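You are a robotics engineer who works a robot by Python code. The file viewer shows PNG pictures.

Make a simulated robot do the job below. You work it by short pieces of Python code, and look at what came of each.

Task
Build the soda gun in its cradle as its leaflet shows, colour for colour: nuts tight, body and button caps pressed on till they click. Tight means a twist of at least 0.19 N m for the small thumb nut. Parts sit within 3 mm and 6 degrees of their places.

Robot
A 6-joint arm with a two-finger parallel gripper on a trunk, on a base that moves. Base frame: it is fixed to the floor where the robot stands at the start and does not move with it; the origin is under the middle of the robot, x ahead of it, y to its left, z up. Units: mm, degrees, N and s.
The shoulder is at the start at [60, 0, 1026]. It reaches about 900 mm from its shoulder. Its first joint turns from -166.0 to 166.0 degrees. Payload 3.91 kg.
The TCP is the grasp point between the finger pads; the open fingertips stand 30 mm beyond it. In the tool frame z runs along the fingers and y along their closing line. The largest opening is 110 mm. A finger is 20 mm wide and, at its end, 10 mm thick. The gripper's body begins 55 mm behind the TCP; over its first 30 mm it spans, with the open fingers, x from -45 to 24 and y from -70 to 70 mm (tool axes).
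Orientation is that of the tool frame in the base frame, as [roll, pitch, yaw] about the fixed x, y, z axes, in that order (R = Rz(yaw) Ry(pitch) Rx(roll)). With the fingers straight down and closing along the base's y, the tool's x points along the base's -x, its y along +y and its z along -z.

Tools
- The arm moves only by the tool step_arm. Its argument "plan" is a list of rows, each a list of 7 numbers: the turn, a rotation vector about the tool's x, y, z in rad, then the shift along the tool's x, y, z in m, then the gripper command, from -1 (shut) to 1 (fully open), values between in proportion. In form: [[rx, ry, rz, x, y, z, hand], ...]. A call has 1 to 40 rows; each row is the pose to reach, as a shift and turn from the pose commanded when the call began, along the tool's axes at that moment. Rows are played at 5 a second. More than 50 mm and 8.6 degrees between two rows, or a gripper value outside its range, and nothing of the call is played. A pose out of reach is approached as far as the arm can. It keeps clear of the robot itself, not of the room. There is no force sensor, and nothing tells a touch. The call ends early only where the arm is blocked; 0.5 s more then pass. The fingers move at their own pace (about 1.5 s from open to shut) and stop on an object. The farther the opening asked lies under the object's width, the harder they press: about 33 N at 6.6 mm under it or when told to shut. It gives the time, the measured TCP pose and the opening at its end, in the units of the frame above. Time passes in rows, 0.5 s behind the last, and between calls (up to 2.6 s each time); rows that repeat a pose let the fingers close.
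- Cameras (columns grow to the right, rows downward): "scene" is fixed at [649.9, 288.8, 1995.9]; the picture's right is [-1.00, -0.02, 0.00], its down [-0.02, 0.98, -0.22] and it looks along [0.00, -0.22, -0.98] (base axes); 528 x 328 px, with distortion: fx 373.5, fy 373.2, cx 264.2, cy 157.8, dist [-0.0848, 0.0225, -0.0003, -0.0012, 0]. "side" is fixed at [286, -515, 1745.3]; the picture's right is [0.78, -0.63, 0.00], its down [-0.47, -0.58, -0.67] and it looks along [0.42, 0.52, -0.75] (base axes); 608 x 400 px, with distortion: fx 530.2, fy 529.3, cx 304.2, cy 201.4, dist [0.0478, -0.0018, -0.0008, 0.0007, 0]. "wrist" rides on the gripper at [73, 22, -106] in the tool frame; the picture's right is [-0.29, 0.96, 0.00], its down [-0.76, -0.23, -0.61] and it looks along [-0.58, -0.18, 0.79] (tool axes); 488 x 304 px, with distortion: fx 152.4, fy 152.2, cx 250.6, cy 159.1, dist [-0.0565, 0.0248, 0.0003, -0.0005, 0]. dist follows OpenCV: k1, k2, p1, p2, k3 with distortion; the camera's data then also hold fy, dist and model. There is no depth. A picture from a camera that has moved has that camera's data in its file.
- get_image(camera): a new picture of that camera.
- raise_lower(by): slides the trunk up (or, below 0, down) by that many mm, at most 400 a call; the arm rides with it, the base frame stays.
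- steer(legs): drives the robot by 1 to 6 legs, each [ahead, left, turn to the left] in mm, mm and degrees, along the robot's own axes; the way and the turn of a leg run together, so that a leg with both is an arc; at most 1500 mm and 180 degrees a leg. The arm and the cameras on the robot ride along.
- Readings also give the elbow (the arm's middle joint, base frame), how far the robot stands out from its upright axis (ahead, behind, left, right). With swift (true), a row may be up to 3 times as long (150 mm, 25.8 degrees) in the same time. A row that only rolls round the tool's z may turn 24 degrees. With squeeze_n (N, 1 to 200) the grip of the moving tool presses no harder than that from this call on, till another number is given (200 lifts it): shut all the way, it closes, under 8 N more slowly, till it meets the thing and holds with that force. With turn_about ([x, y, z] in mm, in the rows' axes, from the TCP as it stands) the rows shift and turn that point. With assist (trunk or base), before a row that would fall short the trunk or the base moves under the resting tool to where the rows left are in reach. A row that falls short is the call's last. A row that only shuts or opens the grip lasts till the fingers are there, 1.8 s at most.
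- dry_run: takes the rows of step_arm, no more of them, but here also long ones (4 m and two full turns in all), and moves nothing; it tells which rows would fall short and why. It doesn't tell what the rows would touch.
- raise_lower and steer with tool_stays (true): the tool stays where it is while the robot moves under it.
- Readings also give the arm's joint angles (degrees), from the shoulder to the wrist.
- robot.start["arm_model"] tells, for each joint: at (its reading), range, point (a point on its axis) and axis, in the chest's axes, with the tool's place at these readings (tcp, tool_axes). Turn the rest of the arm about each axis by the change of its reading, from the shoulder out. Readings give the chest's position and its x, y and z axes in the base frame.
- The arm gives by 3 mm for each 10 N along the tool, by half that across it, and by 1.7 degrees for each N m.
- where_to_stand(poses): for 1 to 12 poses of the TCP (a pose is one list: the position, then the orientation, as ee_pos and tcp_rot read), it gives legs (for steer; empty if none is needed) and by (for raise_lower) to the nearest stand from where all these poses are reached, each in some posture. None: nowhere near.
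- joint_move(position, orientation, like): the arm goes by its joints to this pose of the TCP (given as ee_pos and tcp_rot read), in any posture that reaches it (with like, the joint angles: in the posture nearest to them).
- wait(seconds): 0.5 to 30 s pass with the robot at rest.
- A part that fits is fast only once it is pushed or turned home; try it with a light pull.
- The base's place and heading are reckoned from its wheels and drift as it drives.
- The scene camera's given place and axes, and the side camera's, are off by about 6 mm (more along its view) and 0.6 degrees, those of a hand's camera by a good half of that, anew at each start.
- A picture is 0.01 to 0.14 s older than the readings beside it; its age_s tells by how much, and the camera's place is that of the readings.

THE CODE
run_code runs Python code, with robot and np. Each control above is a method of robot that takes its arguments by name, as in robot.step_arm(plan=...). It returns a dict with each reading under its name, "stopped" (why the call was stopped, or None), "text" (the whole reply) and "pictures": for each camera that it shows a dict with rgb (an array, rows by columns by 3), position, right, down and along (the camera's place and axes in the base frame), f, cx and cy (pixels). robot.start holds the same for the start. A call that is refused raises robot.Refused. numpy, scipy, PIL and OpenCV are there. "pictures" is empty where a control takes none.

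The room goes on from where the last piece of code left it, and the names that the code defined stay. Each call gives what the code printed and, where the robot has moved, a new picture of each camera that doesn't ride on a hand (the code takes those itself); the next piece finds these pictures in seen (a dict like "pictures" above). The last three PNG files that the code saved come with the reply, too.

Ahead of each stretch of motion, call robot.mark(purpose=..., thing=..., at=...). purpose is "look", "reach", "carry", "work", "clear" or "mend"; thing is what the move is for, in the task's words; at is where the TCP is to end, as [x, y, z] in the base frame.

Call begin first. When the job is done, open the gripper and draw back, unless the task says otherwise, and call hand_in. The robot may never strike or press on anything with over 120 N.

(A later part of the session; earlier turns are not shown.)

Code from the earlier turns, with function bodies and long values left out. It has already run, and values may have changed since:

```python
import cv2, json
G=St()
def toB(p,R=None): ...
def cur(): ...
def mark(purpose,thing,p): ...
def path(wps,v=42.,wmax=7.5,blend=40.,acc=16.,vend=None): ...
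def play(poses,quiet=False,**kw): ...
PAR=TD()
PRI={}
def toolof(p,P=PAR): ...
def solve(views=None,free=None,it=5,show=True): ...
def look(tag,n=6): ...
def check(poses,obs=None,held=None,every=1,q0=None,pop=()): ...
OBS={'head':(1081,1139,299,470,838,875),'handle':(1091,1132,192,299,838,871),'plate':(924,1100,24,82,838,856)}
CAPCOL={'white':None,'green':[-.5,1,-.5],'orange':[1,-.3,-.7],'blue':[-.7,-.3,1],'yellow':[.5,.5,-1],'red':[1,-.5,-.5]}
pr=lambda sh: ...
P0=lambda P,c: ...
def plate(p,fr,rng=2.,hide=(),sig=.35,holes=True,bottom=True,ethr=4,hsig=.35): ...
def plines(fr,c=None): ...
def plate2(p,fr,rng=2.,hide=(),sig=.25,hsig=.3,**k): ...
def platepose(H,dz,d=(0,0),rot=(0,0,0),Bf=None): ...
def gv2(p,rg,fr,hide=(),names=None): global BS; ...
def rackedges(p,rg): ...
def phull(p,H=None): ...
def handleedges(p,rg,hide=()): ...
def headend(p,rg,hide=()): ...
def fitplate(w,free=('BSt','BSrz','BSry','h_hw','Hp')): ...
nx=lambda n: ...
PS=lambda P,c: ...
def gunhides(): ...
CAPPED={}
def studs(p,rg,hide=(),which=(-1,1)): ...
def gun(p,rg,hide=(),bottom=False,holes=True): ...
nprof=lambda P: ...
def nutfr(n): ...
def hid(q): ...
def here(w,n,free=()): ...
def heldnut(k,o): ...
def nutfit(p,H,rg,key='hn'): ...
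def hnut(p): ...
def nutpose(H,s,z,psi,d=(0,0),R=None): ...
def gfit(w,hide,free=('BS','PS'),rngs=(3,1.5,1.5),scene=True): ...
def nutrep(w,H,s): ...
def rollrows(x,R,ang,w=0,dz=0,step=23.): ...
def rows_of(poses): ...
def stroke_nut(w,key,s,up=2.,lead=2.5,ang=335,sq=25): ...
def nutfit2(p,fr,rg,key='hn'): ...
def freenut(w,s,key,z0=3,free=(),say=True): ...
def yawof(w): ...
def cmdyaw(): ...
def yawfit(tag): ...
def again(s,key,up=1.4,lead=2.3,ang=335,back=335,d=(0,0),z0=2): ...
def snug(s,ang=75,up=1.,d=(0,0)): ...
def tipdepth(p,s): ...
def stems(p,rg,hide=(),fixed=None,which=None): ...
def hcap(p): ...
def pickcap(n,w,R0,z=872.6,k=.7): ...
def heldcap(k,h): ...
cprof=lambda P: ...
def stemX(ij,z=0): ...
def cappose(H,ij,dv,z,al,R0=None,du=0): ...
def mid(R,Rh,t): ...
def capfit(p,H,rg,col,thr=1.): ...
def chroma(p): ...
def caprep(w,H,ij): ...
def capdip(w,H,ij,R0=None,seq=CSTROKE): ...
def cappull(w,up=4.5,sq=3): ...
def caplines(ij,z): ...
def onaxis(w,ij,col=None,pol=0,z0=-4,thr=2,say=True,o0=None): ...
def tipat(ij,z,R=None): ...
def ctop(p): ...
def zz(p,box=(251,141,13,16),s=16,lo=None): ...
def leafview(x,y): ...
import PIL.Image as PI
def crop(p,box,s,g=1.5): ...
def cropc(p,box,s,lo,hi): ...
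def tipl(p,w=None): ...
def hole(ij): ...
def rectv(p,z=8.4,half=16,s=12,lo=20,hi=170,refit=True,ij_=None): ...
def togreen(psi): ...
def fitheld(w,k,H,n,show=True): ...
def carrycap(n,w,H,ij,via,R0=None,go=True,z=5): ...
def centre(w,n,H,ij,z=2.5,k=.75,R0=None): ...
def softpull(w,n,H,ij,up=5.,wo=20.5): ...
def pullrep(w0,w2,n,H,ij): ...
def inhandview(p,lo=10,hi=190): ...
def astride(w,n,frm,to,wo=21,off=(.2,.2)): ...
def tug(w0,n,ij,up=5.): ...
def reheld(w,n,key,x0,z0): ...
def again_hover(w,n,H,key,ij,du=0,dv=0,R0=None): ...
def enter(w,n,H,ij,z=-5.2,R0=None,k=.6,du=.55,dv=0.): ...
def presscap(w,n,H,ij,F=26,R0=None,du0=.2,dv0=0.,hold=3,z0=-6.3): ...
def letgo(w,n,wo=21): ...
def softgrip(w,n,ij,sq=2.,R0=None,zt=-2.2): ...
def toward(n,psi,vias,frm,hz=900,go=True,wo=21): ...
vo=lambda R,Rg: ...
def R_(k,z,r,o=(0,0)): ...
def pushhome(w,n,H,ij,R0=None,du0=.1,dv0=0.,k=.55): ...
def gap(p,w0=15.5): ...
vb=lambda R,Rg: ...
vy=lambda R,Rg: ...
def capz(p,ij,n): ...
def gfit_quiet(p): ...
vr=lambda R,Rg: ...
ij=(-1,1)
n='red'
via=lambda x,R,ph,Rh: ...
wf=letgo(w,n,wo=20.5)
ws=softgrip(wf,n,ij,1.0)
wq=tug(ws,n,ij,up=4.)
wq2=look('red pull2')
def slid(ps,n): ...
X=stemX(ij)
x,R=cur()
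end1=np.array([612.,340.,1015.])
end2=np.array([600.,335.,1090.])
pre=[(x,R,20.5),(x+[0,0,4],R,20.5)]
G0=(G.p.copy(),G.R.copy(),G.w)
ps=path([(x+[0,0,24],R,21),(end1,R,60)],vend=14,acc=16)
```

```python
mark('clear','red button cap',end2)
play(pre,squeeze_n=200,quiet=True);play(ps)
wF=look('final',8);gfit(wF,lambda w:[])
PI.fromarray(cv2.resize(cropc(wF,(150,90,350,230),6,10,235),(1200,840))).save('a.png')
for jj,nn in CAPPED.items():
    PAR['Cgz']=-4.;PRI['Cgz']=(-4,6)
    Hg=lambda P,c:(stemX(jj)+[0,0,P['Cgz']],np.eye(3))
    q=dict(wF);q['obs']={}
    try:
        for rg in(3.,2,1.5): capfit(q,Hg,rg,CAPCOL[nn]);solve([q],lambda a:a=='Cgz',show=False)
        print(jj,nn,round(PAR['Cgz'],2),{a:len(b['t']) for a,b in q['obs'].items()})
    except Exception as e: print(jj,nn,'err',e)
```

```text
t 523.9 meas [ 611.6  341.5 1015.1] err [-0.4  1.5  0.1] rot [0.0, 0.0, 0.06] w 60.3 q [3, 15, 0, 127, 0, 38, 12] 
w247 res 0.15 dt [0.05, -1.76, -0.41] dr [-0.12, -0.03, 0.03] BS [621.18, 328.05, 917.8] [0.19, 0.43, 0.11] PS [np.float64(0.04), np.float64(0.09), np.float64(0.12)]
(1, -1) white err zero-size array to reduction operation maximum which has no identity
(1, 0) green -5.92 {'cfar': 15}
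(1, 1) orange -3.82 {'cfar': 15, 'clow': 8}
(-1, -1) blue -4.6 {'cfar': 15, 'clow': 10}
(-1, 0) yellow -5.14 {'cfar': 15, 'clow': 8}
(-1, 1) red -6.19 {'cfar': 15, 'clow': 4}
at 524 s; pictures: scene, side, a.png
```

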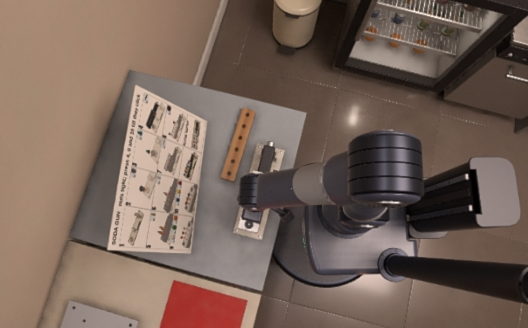

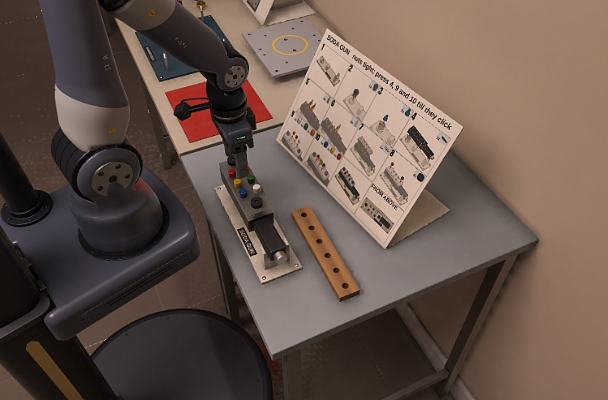

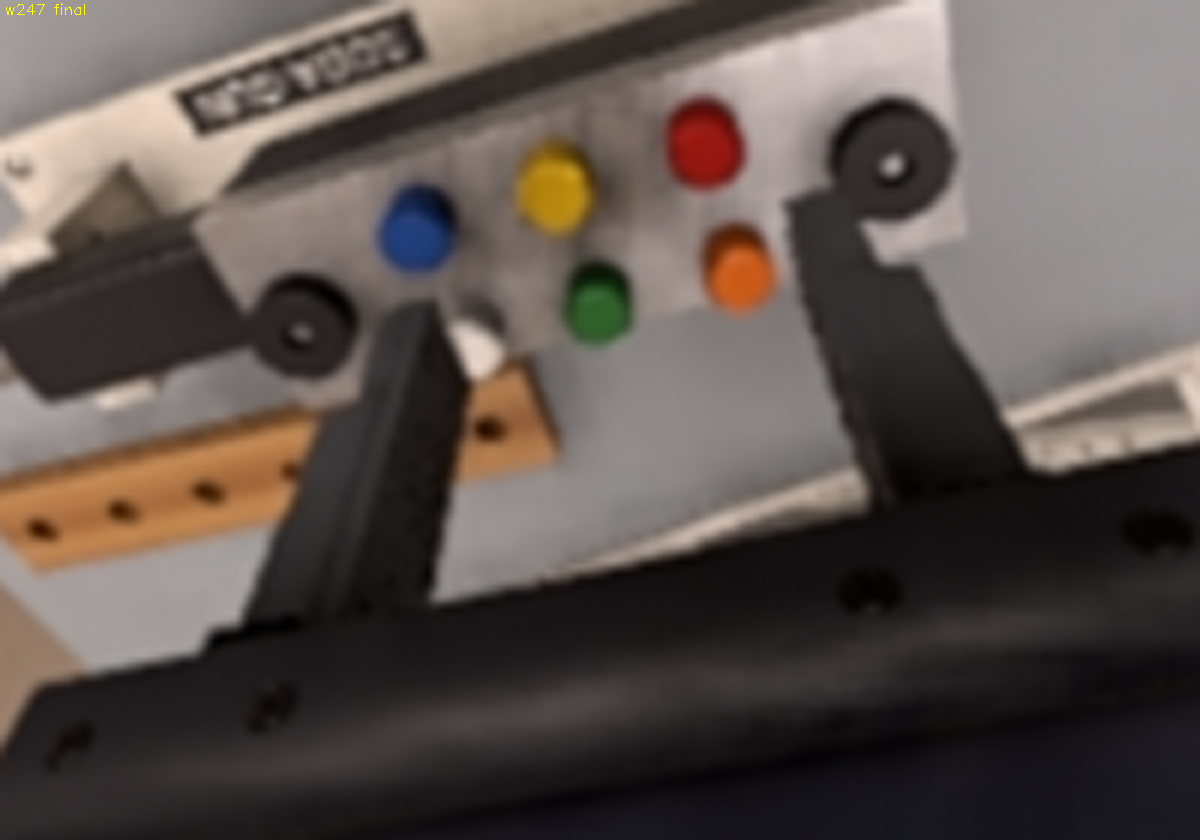

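```python
ps=path([(end2,R,100)],vend=14,acc=18);check(ps);play(ps)
wG=look('clear',8)
ims=[robot.get_image(camera='side')['pictures']['side']['rgb'].astype(float) for _ in range(10)]
S=np.mean(ims,0)
def up(a,box,s): 
    c=a[box[1]:box[3],box[0]:box[2]];return cv2.resize(np.clip(c*1.35,0,255).astype(np.uint8),None,fx=s,fy=s,interpolation=cv2.INTER_CUBIC)
PI.fromarray(np.hstack([up(S,(205,140,315,290),6),up(S,(290,100,440,250),6)])).save('a.png')
PI.fromarray(cv2.resize(cropc(wG,(130,90,370,240),5,10,235),(1200,750))).save('b.png')
```

```text
5 rows; max dq 6 qmin [3.0, 1.0, 0.0, 124.0, 0.0, 40.0, 11.0] qmax [4.0, 13.0, 0.0, 127.0, 0.0, 56.0, 12.0] end [4.0, 1.0, 0.0, 124.0, 0.0, 56.0, 11.0]
   bluecfing:42@0 redcfing:42@0 whitefing:42@0 orangecfing:42@0 yellowcfing:43@0 s1fing:44@0 greencfing:44@0
t 525.4 meas [ 601.6  335.8 1092.1] err [1.6 0.8 2.1] rot [-0.0, -0.3, -0.14] w 99.9 q [4, 1, 0, 124, 0, 56, 11]
at 525 s; pictures: scene, side, a.png, b.png
```

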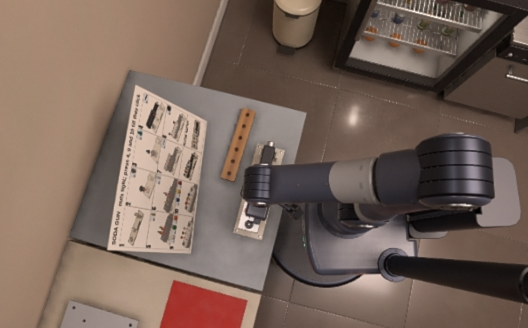

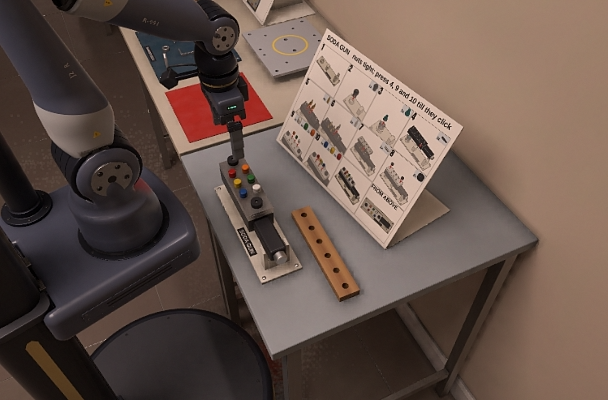

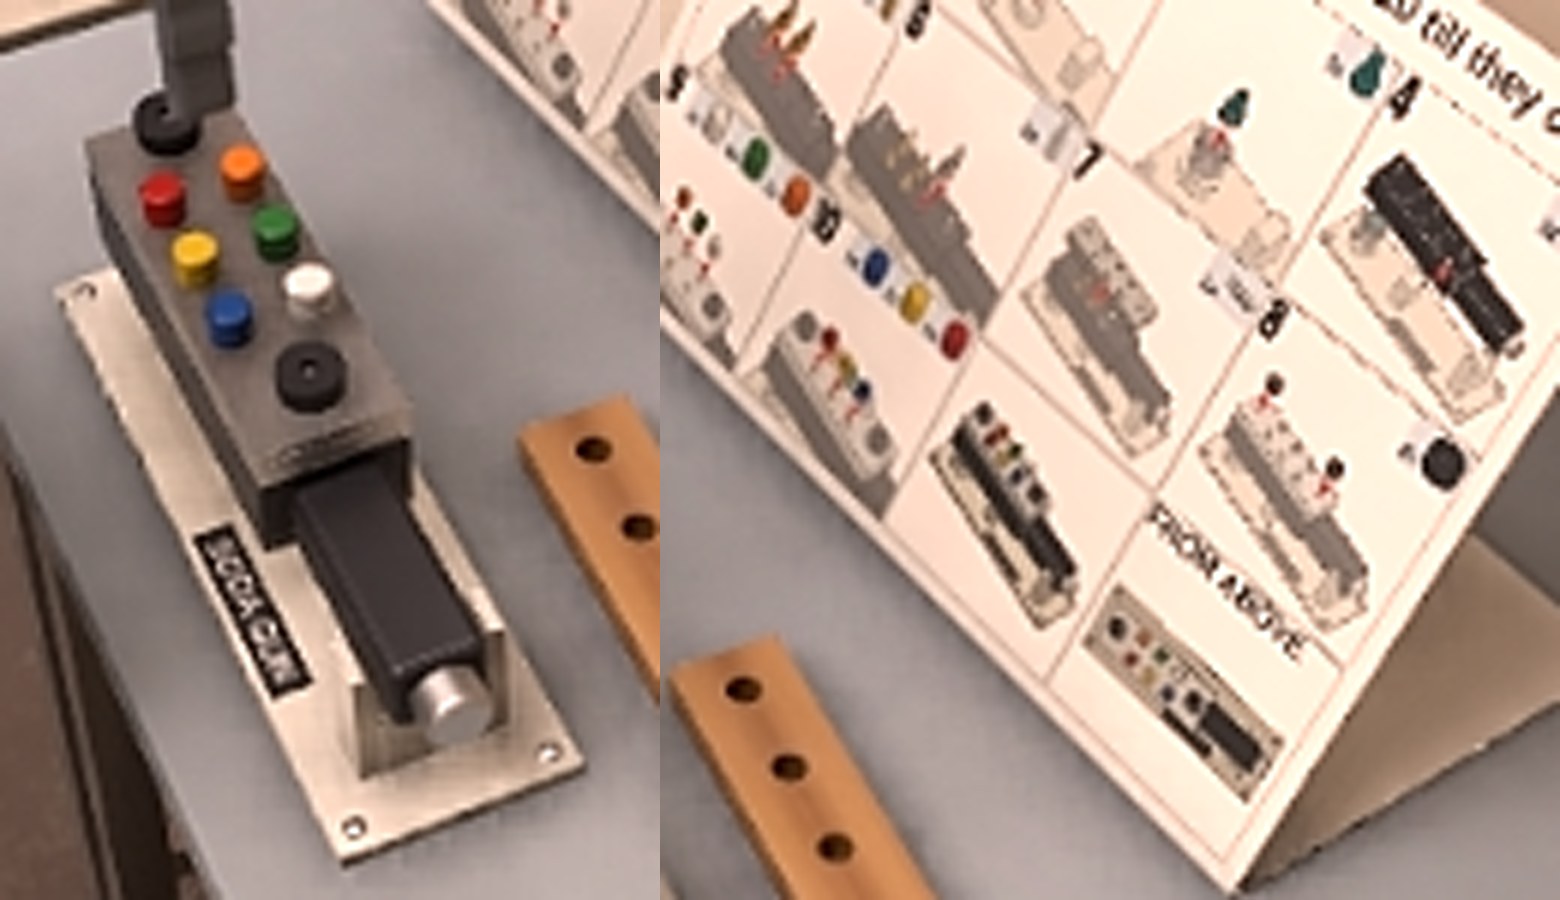

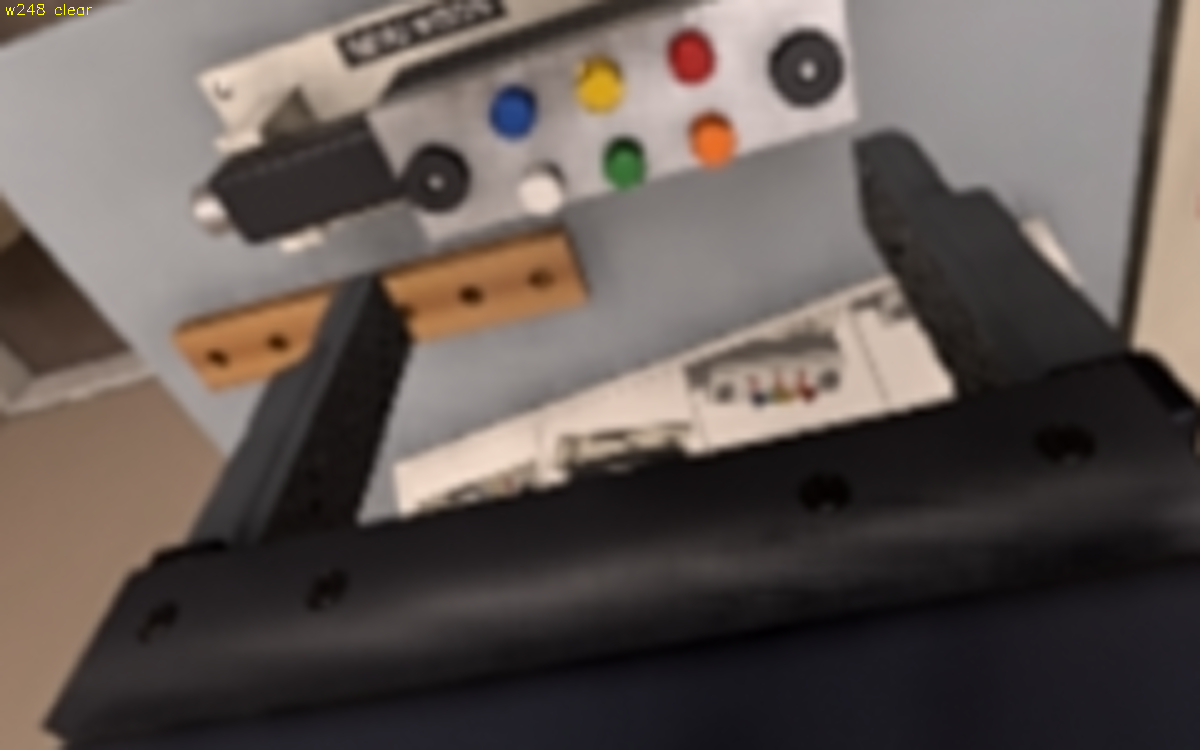

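Request:
hand_in()

```text
Handed in.
```

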